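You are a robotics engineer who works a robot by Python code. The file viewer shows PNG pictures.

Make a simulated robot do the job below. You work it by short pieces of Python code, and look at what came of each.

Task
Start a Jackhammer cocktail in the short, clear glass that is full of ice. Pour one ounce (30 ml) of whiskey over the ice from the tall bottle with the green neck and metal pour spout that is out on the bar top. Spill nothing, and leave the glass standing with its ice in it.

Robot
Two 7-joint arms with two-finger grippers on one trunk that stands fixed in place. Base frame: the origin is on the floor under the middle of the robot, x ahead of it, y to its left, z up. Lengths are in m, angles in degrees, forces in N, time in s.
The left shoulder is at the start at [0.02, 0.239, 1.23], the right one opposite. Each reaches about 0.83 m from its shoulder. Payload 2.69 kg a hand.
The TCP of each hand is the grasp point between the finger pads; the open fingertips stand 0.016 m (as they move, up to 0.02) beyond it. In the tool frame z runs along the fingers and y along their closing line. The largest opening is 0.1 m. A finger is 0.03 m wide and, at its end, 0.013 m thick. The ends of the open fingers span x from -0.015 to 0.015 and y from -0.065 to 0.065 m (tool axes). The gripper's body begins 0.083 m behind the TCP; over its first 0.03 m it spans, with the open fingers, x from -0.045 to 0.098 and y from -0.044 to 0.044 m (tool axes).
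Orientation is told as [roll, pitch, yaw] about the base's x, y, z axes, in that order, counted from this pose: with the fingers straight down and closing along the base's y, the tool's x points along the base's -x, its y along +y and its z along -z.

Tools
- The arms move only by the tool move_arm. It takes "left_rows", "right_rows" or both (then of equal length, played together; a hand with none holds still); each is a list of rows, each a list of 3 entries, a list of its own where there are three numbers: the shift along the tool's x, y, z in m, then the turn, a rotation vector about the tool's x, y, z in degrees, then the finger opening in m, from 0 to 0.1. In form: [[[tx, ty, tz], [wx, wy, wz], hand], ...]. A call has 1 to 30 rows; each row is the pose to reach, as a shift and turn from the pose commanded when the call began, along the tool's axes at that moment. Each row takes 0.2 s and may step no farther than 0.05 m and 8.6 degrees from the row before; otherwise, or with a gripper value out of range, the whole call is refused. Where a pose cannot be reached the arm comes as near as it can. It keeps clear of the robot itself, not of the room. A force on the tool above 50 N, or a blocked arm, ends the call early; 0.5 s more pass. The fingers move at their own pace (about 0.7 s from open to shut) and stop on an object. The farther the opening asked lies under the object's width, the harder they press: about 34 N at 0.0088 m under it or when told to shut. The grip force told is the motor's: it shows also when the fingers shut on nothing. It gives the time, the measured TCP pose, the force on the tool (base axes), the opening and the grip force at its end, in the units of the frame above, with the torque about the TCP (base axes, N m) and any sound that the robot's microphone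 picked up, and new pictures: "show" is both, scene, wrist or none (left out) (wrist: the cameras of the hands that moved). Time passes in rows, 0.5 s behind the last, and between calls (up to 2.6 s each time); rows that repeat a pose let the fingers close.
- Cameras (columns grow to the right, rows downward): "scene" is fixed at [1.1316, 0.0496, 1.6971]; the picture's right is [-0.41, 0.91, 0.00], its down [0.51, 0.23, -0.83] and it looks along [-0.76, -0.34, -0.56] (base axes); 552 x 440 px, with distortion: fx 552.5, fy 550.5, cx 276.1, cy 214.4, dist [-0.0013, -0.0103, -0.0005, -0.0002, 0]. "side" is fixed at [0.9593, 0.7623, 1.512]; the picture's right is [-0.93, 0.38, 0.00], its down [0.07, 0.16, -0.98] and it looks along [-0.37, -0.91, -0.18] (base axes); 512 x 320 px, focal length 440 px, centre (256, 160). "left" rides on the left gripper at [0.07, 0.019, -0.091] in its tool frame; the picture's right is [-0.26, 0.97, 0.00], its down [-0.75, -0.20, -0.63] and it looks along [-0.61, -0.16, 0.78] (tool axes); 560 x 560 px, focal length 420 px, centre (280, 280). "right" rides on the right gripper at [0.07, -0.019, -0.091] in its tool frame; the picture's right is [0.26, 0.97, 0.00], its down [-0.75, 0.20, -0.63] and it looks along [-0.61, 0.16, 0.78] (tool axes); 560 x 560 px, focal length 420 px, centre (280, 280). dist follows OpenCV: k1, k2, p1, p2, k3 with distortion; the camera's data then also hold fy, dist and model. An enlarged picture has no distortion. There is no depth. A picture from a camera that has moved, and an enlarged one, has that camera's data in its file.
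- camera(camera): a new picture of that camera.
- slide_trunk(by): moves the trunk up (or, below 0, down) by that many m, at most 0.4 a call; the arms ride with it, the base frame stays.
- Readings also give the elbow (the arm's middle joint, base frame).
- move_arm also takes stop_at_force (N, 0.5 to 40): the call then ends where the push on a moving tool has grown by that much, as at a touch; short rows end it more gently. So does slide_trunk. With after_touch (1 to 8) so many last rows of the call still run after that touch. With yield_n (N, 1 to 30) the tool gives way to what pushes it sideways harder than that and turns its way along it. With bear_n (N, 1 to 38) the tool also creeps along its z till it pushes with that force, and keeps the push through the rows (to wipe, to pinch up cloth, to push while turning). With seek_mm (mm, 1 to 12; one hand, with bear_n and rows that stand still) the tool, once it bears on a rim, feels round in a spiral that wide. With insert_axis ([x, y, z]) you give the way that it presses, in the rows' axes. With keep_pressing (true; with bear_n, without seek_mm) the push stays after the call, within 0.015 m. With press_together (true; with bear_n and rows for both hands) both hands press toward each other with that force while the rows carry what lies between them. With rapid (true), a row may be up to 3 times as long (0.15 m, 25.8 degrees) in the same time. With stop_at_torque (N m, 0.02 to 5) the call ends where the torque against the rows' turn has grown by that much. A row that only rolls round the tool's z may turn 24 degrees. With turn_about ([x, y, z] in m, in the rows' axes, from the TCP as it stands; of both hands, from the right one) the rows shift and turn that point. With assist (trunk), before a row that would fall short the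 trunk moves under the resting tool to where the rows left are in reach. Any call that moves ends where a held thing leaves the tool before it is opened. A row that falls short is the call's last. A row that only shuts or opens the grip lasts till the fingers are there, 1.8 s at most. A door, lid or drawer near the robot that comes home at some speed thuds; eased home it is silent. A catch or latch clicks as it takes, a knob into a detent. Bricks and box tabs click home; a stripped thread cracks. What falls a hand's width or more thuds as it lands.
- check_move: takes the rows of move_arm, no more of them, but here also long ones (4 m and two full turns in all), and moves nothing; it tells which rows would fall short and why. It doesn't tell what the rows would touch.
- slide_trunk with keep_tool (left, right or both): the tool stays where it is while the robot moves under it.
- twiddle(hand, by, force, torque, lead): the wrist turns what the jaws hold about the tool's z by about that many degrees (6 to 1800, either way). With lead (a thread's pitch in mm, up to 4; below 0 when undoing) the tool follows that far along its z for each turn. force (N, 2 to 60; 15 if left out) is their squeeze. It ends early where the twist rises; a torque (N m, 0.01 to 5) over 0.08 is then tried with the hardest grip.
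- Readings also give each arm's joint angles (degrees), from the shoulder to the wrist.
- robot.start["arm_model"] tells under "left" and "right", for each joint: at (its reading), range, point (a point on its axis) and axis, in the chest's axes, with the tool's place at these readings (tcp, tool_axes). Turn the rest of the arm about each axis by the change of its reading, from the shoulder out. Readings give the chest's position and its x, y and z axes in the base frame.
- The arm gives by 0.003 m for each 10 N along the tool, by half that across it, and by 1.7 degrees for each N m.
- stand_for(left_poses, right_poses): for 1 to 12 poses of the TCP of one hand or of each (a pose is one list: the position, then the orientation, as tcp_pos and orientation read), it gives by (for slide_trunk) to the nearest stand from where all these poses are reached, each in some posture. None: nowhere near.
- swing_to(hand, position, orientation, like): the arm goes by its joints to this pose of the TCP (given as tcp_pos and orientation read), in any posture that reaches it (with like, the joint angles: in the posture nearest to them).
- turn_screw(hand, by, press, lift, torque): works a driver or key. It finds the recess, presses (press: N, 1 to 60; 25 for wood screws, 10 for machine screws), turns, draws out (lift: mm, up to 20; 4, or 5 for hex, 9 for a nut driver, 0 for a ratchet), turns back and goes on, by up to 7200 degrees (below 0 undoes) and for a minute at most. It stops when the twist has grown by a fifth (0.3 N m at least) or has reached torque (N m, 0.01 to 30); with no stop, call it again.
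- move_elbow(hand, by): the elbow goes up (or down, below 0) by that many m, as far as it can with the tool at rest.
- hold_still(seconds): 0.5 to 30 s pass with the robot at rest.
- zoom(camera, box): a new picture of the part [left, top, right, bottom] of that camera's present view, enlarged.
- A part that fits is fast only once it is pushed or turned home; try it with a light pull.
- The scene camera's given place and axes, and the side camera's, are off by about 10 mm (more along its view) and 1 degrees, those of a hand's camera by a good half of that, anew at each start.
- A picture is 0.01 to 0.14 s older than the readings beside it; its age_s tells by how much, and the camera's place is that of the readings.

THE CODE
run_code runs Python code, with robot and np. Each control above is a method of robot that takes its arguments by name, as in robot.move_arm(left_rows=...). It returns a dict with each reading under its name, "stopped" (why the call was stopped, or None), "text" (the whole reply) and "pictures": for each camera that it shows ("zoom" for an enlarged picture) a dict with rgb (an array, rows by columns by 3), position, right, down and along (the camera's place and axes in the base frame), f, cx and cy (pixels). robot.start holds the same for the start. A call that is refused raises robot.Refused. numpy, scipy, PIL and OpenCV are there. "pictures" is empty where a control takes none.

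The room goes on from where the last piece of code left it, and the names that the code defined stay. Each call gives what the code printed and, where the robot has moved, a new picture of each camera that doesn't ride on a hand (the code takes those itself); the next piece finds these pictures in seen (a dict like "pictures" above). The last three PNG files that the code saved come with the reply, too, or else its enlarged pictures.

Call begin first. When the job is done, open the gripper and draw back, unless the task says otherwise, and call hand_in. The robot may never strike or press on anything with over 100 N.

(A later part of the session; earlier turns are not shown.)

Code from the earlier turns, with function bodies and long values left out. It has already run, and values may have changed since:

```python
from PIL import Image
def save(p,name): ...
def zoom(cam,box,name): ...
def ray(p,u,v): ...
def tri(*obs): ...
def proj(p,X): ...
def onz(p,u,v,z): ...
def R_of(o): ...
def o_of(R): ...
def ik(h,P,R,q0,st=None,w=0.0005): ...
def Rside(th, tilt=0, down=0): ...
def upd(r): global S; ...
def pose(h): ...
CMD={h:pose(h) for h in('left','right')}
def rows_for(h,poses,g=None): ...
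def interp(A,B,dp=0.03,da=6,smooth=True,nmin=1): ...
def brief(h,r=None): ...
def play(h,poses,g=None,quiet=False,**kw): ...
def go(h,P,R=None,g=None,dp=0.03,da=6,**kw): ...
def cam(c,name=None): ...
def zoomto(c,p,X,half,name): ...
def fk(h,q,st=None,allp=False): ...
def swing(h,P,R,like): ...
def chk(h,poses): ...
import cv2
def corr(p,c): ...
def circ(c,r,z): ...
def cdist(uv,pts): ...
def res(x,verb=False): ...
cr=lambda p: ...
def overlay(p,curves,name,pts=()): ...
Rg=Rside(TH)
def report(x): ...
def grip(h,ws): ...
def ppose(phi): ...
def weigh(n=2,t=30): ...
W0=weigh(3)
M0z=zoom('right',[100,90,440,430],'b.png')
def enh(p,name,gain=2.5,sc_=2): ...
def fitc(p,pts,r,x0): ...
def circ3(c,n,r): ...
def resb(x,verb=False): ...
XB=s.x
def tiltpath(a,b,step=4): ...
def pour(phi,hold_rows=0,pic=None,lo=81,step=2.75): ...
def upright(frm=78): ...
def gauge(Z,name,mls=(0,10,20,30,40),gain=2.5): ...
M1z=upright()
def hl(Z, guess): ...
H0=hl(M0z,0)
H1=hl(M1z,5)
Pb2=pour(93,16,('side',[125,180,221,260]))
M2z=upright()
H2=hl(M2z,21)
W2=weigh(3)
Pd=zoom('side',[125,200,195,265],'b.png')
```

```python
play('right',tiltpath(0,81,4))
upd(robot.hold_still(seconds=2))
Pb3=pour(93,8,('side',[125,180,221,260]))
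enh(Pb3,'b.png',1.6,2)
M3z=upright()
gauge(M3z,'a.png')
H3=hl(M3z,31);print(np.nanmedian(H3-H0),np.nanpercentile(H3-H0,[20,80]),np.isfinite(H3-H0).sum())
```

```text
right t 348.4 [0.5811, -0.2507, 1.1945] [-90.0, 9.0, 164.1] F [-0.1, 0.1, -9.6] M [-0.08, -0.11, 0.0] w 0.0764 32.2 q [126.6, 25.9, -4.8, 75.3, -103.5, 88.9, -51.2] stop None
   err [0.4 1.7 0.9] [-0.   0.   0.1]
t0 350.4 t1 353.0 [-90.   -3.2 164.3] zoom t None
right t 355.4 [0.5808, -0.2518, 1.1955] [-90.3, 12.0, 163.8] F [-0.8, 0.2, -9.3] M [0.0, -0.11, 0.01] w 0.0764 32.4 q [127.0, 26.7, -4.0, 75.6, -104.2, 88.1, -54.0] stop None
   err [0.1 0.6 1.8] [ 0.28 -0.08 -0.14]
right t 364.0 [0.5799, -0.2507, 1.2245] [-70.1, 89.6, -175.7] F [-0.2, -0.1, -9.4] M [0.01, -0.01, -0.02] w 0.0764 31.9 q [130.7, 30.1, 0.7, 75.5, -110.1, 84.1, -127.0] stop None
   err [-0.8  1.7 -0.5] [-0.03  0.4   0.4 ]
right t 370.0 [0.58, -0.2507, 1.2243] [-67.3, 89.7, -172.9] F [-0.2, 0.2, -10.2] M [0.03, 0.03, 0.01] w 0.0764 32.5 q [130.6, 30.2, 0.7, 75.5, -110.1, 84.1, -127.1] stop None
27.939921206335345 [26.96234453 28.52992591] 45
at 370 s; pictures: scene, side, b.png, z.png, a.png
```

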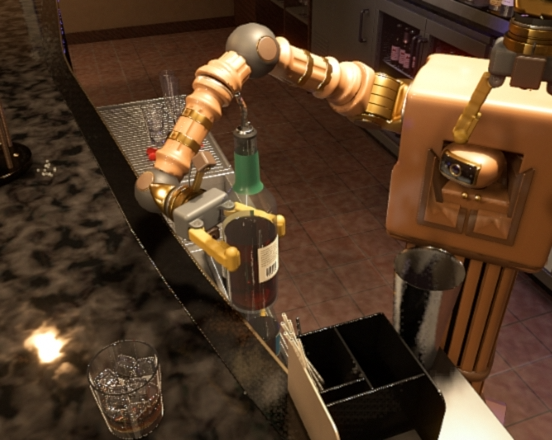

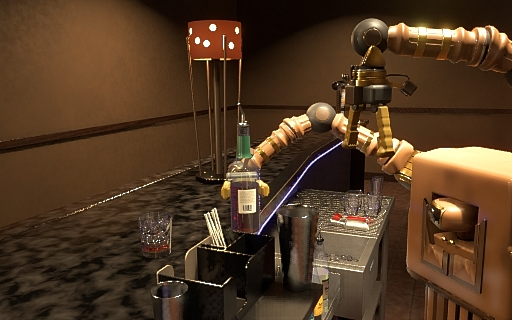

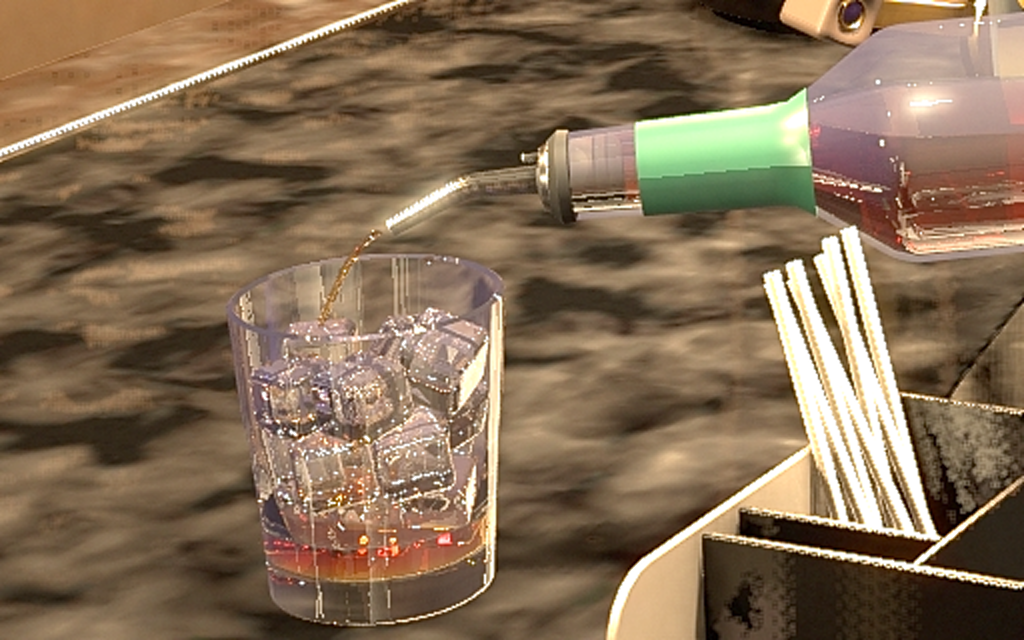

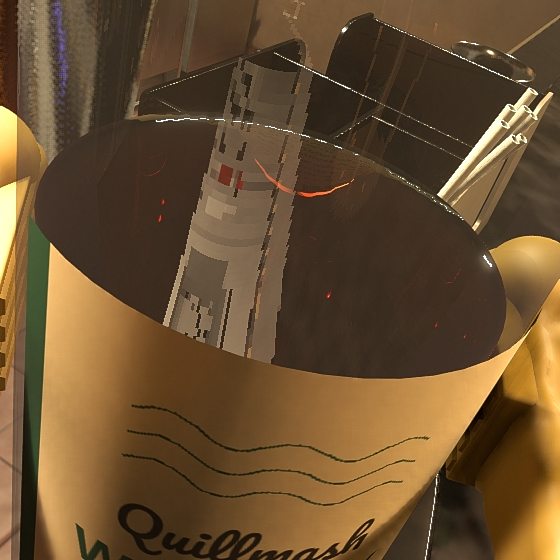

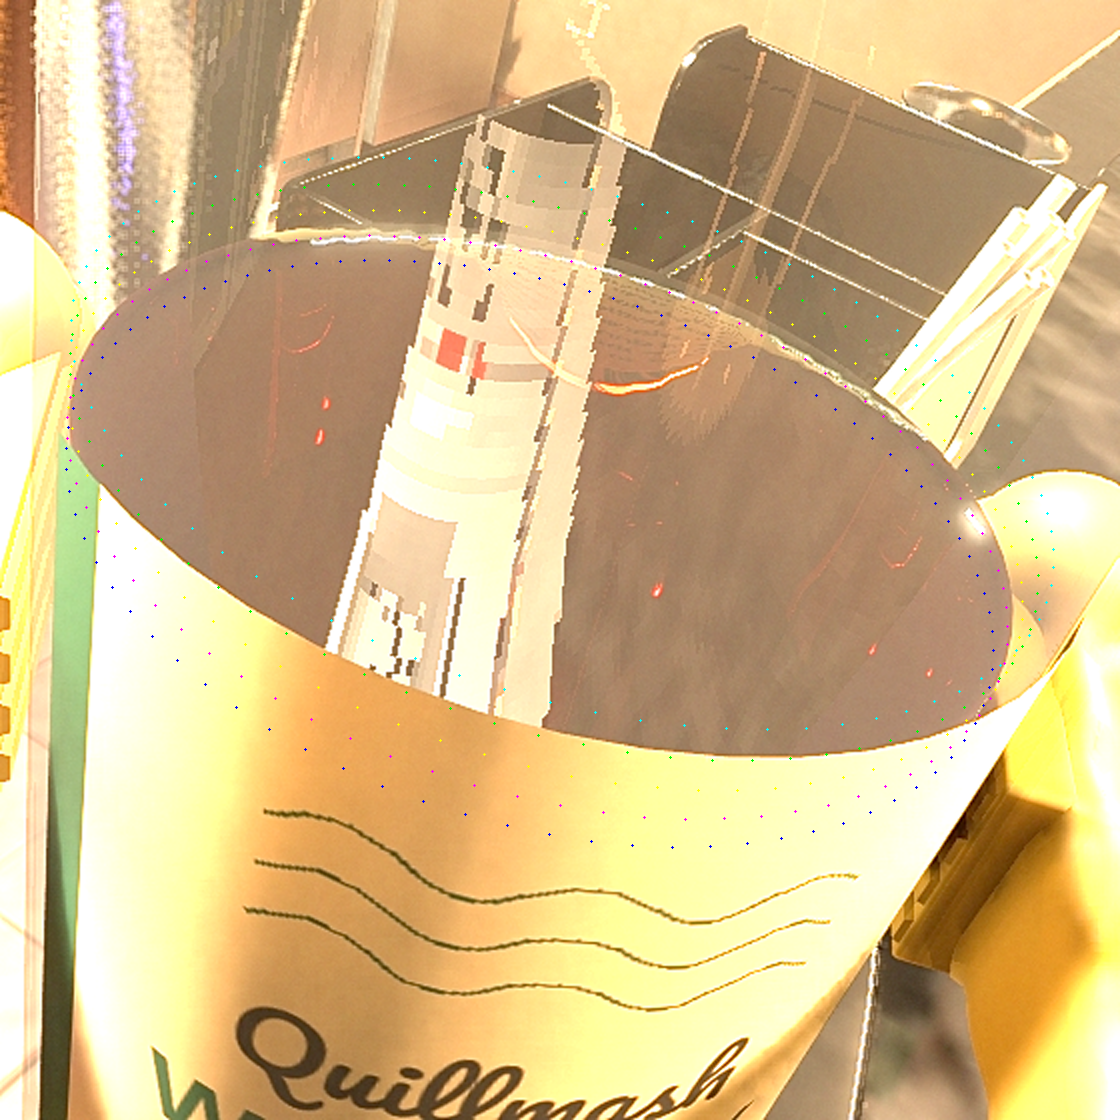

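```python
W3=weigh(4);print('ml by weight',(W3[:,2].mean()-W0[:,2].mean())/9.81/0.95*1000)
M3b=zoom('right',[100,90,440,430],'z.png');H3b=hl(M3b,30);print(np.nanmedian(H3b-H0))
# label shift against the reference picture
def shift(A,B,box):
    a=np.asarray(A['rgb']).astype(np.float32).mean(2)[box[1]:box[3],box[0]:box[2]];b=np.asarray(B['rgb']).astype(np.float32).mean(2)[box[1]:box[3],box[0]:box[2]]
    a=a-cv2.GaussianBlur(a,(0,0),4);b=b-cv2.GaussianBlur(b,(0,0),4)
    return cv2.findTransformECC(a,b,np.eye(2,3,dtype=np.float32),cv2.MOTION_TRANSLATION)[1][:,2]
for Z in(M1z,M2z,M3b): print(shift(M0z,Z,[110,395,440,550]))
Wl=zoom('right',[95,150,165,220],'a.png');enh(Wl,'a.png',2,1)
Wr=zoom('right',[385,230,455,300],'b.png');enh(Wr,'b.png',2,1)
Wb=zoom('right',[100,420,290,560],'c.png')
```

```text
weights [[-0.01, -0.02, -9.68], [0.02, 0.05, -9.72], [-0.03, -0.01, -9.67], [0.01, 0.03, -9.71]] mean [-2.000e-03  1.200e-02 -9.695e+00]
ml by weight 25.21594506143046
27.981087771097606
[ 0.39065343 -0.20368047]
[ 0.34503508 -0.3511647 ]
[ 1.3381226 -0.9418809]
at 490 s; pictures: scene, side, a.png, b.png, c.png
```

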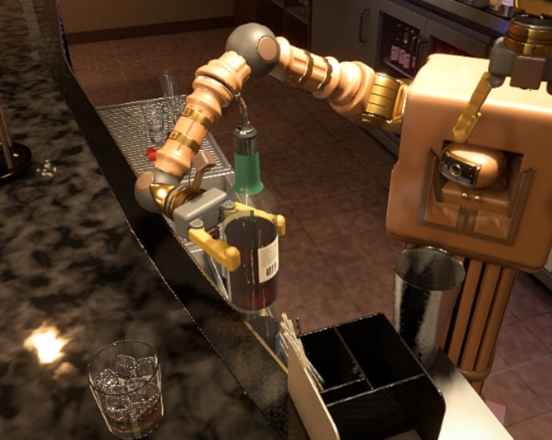

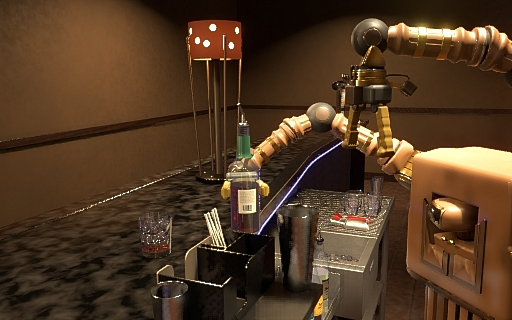

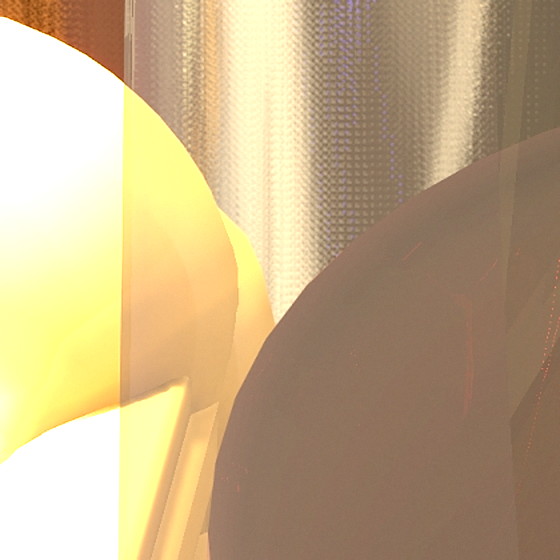

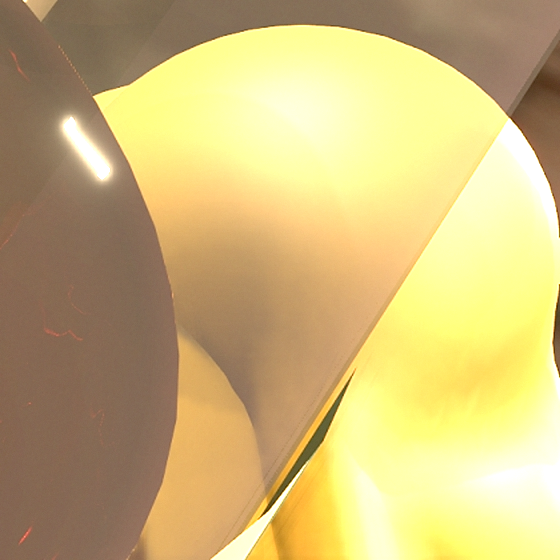

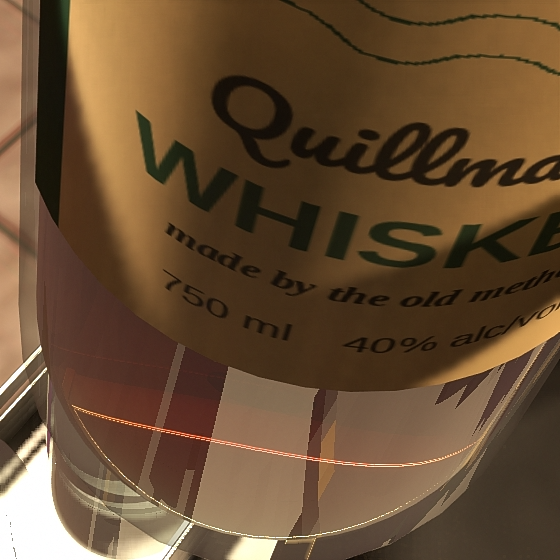

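```python
def rebase(Z):
    o=dict(Z)
    for k in('position','right','down','along'): o[k]=M0z[k]
    return cr(o)
n=np.array([XB[3],XB[4],1.]);n/=np.linalg.norm(n)
def dax(p,u,v):
    o,d=ray(p,u,v);m=np.cross(d,n);m/=np.linalg.norm(m);return abs(m@(XB[:3]-o))
ol=np.mean([dax(rebase(Wl),u,v) for u,v in[(122,150),(121,350),(119,540)]]);il=dax(rebase(Wl),209,530)
orr=np.mean([dax(rebase(Wr),u,v) for u,v in[(509,120),(410,275),(355,365)]]);ir=max(dax(rebase(Wr),u,v) for u,v in[(160,505),(150,530),(140,552),(172,440)])
print(ol,il,orr,ir)
ratio=(il+ir)/(ol+orr);print('ratio',ratio)
for Rout in(0.0384,0.0387,0.039):
    sc_=Rout/((ol+orr)/2);rin=Rout*ratio;print(Rout,rin,(28.0+0.4)/3.98*sc_*np.pi*rin**2*1e3)
```

```text
0.038387087235260464 0.03602092294301215 0.03827755021892676 0.03611502137264703
ratio 0.9409285259943442
0.0384 0.03613165539818281 29.317504031207363
0.0387 0.036413933955981116 30.01001520693231
0.039 0.03669621251377942 30.713346651345535
at 490 s; pictures: none, as the robot has not moved
```

```python
Pback=np.array([0.6550,-0.2648,1.180])
go('right',Pback+[0,0,0.045],Rg,dp=0.012,da=3)
go('right',Pback+[0,0,0.008],Rg,dp=0.008)
upd(robot.hold_still(seconds=1.5));brief('right')
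ps=[(Pback+[0,0,z],Rg) for z in np.arange(0.007,-0.0041,-0.001)]
r=play('right',ps,stop_at_force=6)
r=upd(robot.hold_still(seconds=2));brief('right');print(r['right_mean force'])
```

```text
right t 492.3 [0.6543, -0.2645, 1.2249] [-76.4, 89.7, 169.9] F [1.0, -0.5, -10.2] M [-0.04, 0.0, 0.01] w 0.0764 31.9 q [120.8, 26.9, 3.7, 58.0, -103.4, 80.3, -119.3] stop None
   err [-0.7  0.3 -0.1] [0.05 0.3  0.3 ]
right t 494.0 [0.6556, -0.2645, 1.1879] [-72.5, 89.6, 173.7] F [0.5, -1.0, -9.2] M [0.02, 0.0, -0.02] w 0.0764 32.4 q [116.4, 27.0, 4.3, 57.3, -102.4, 80.8, -122.7] stop None
   err [ 0.6  0.3 -0.1] [0.04 0.4  0.2 ]
right t 495.5 [0.6556, -0.2643, 1.1881] [-68.3, 89.6, 178.0] F [-0.9, 0.4, -9.1] M [0.02, 0.0, 0.01] w 0.0764 32.1 q [116.4, 27.0, 4.3, 57.3, -102.4, 80.8, -122.7] stop None
STOPPED time_s: 498.6
left_tcp_pos: [0.4291, 0.0456, 1.3742]
left_orientation: [0.2, 0.1, 0.0]
left_ft_force: [-0.4, 0.2, 0.0]
left_moment: [0.01, -0.04, 0.01]
left_gripper_width: 0.1
left_grasp_force: 0.1
left_joint angles: [161.2, -6.3, 29.9, 63.9, -4.6, -96.0, 29.7]
left_elbow: [0.1481, 0.1891, 1.5232]
right_tcp_pos: [0.6546, -0.2643, 1.1807]
right_orientation: [-144.9, 89.9, 101.3]
right_ft_force: [0.9, 0.3, -6.6]
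right_moment: [0.03, -0.23, 0.02]
right_gripper_width: 0.0764
right_grasp_force: 32.7
right_joint angles: [115.5, 27.1, 4.5, 57.2, -102.0, 81.0, -123.9]
right_elbow: [0.2942, -0.3826, 1.3279]
right joints allow a turn about the tool's z of: [290.0, -50.0]
trunk travel left (down, up): [-0.456, 0.234]
chest position: [0.0231, -0.0008, 1.2298]
chest axes: [[0.9998, 0.0, -0.018], [0.0, 1.0, 0.0002], [0.018, -0.0002, 0.9998]]
stopped in row 12 (right hand): the force on the tool changed by as much as was asked; the commanded pose now lies on the row's line, as far along as the tool got
right t 498.6 [0.6546, -0.2643, 1.1807] [-144.9, 89.9, 101.3] F [0.9, 0.3, -6.6] M [0.03, -0.23, 0.02] w 0.0764 32.7 q [115.5, 27.1, 4.5, 57.2, -102.0, 81.0, -123.9] stop stopped in row 12 (right hand): the force on the tool changed by as much as was asked; the commanded pose now lies on the row's line, as far along as the tool got
   err [0. 0. 0.] [0. 0. 0.]
right t 500.6 [0.6547, -0.2644, 1.1808] [-106.7, 89.8, 139.4] F [0.4, -0.2, -7.7] M [0.05, -0.17, -0.01] w 0.0764 32.0 q [115.5, 27.0, 4.4, 57.2, -102.0, 81.1, -123.8] stop None
[0.91, 0.42, -7.03]
at 501 s; pictures: scene, side
```

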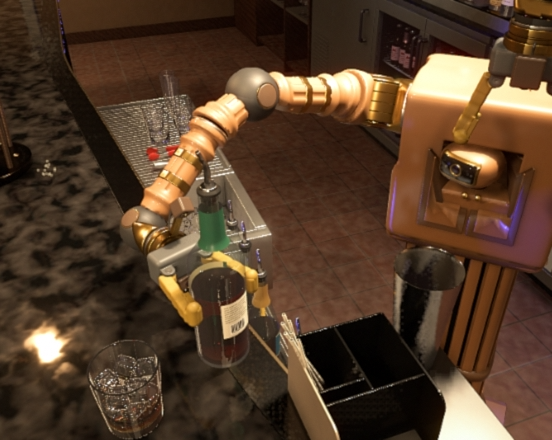

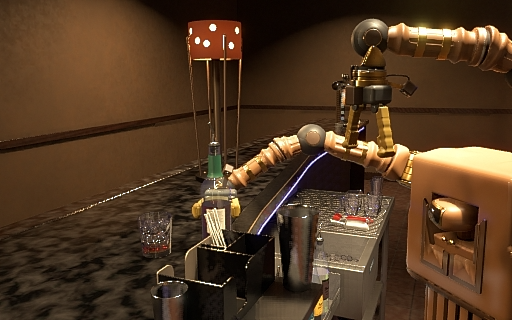

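```python
P,R=CMD['right']
play('right',[(P-[0,0,d],R) for d in(0.0005,0.001,0.0015,0.0015,0.0015)])
r=upd(robot.hold_still(seconds=1.5));print(r['right_mean force'],r['right_moment'])
grip('right',[0.068,0.072,0.0755,0.079,0.079,0.083,0.088,0.094,0.1,0.1])
cam('right','a.png');None
```

```text
right t 501.6 [0.6543, -0.2643, 1.1807] [140.6, 89.9, 26.9] F [0.7, 0.1, -1.7] M [0.0, -0.17, -0.01] w 0.0764 32.2 q [115.4, 27.1, 4.5, 57.2, -102.0, 81.1, -124.0] stop None
   err [-0.3  0.   1.5] [-0.05 -0.11  0.1 ]
[0.67, 0.26, -0.69] [0.0, -0.28, -0.01]
right t 506.6 [0.6548, -0.264, 1.1787] [-64.8, 89.9, -178.5] F [0.2, 0.3, 0.6] M [0.0, 0.01, 0.04] w 0.0997 0.0 q [115.0, 26.9, 4.4, 56.4, -102.0, 81.4, -123.4] stop None
[-0.1, 0.37, -1.09] []
at 507 s; pictures: scene, side, a.png
```

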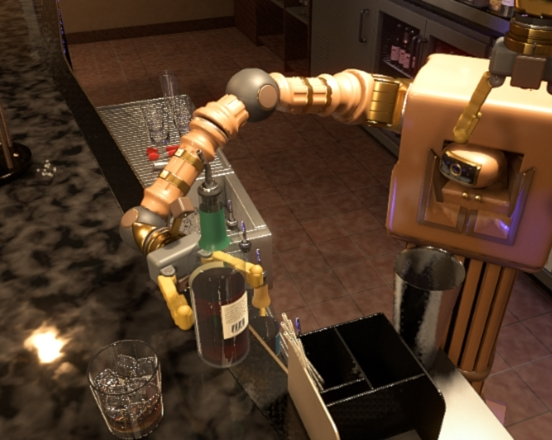

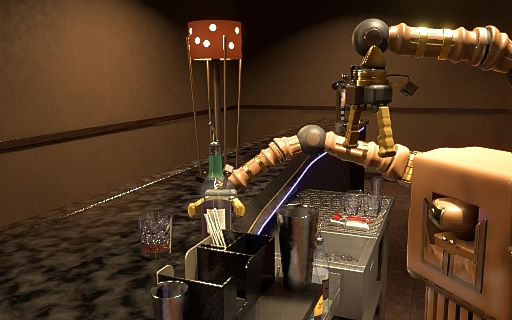

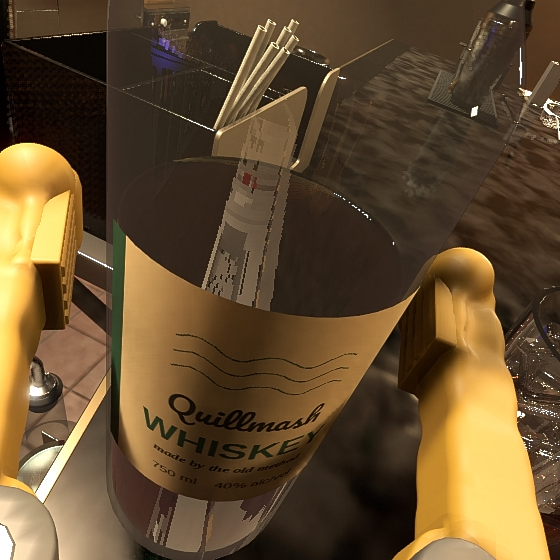

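```python
P,R=CMD['right']
go('right',P-0.11*R[:,2],R,dp=0.015)
F5=zoom('right',[180,10,380,210],'z.png')
go('right',[0.53,-0.46,1.36],Rside(50))
upd(robot.hold_still(seconds=1))
F=cam('right','a.png')
Fg=zoomto('right',F,[0.79,-0.31,1.11],95,'b.png')
Fs=zoom('side',[115,195,205,270],'c.png');enh(Fs,'c.png',1.5,2)
None
```

```text
right t 509.4 [0.6096, -0.3642, 1.178] [-75.3, 89.7, 171.0] F [-0.8, 0.4, -0.8] M [0.04, 0.01, 0.03] w 0.0997 0.0 q [115.8, 36.0, -1.6, 53.2, -106.3, 91.8, -121.7] stop None
   err [-0.6  0.7 -1. ] [-0.05  0.28  0.1 ]
right t 512.1 [0.5307, -0.4604, 1.3597] [14.2, 89.9, -116.0] F [0.1, -1.3, -0.1] M [0.03, 0.03, -0.01] w 0.0997 0.1 q [157.9, 40.0, -23.8, 72.2, -111.2, 82.1, -111.0] stop None
   err [ 0.7 -0.4 -0.3] [-0.09  0.04 -0.2 ]
at 513 s; pictures: scene, side, a.png, b.png, c.png
```

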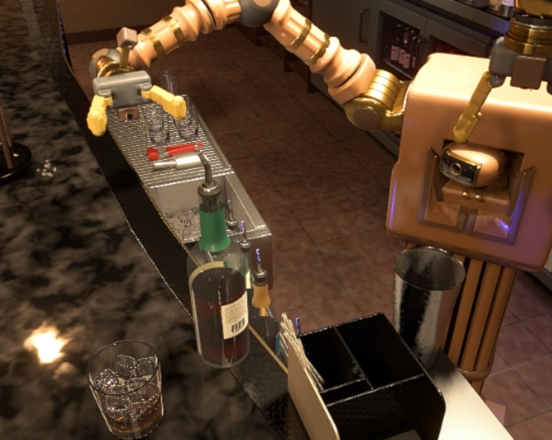

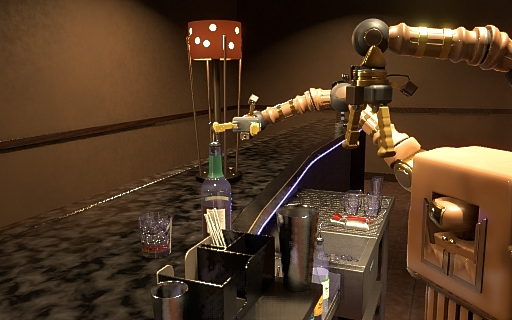

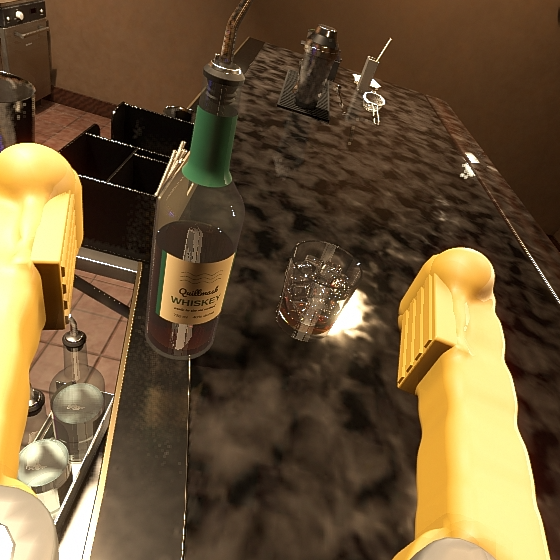

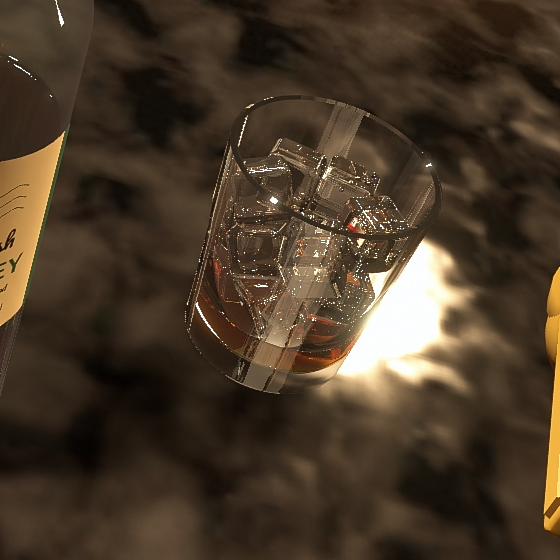

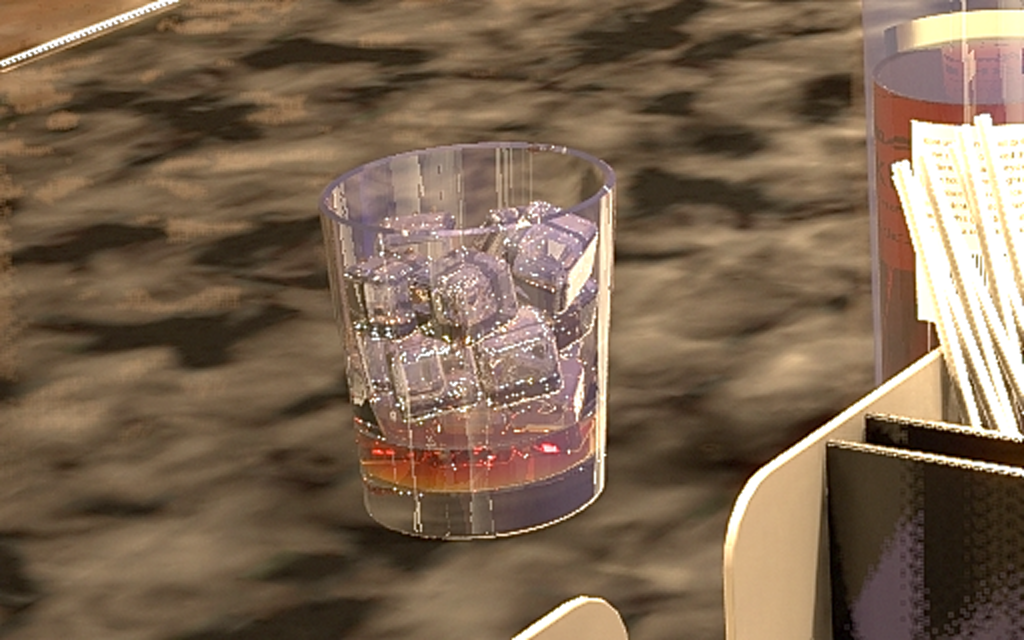

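Request:
hand_in()

```text
Handed in.
```

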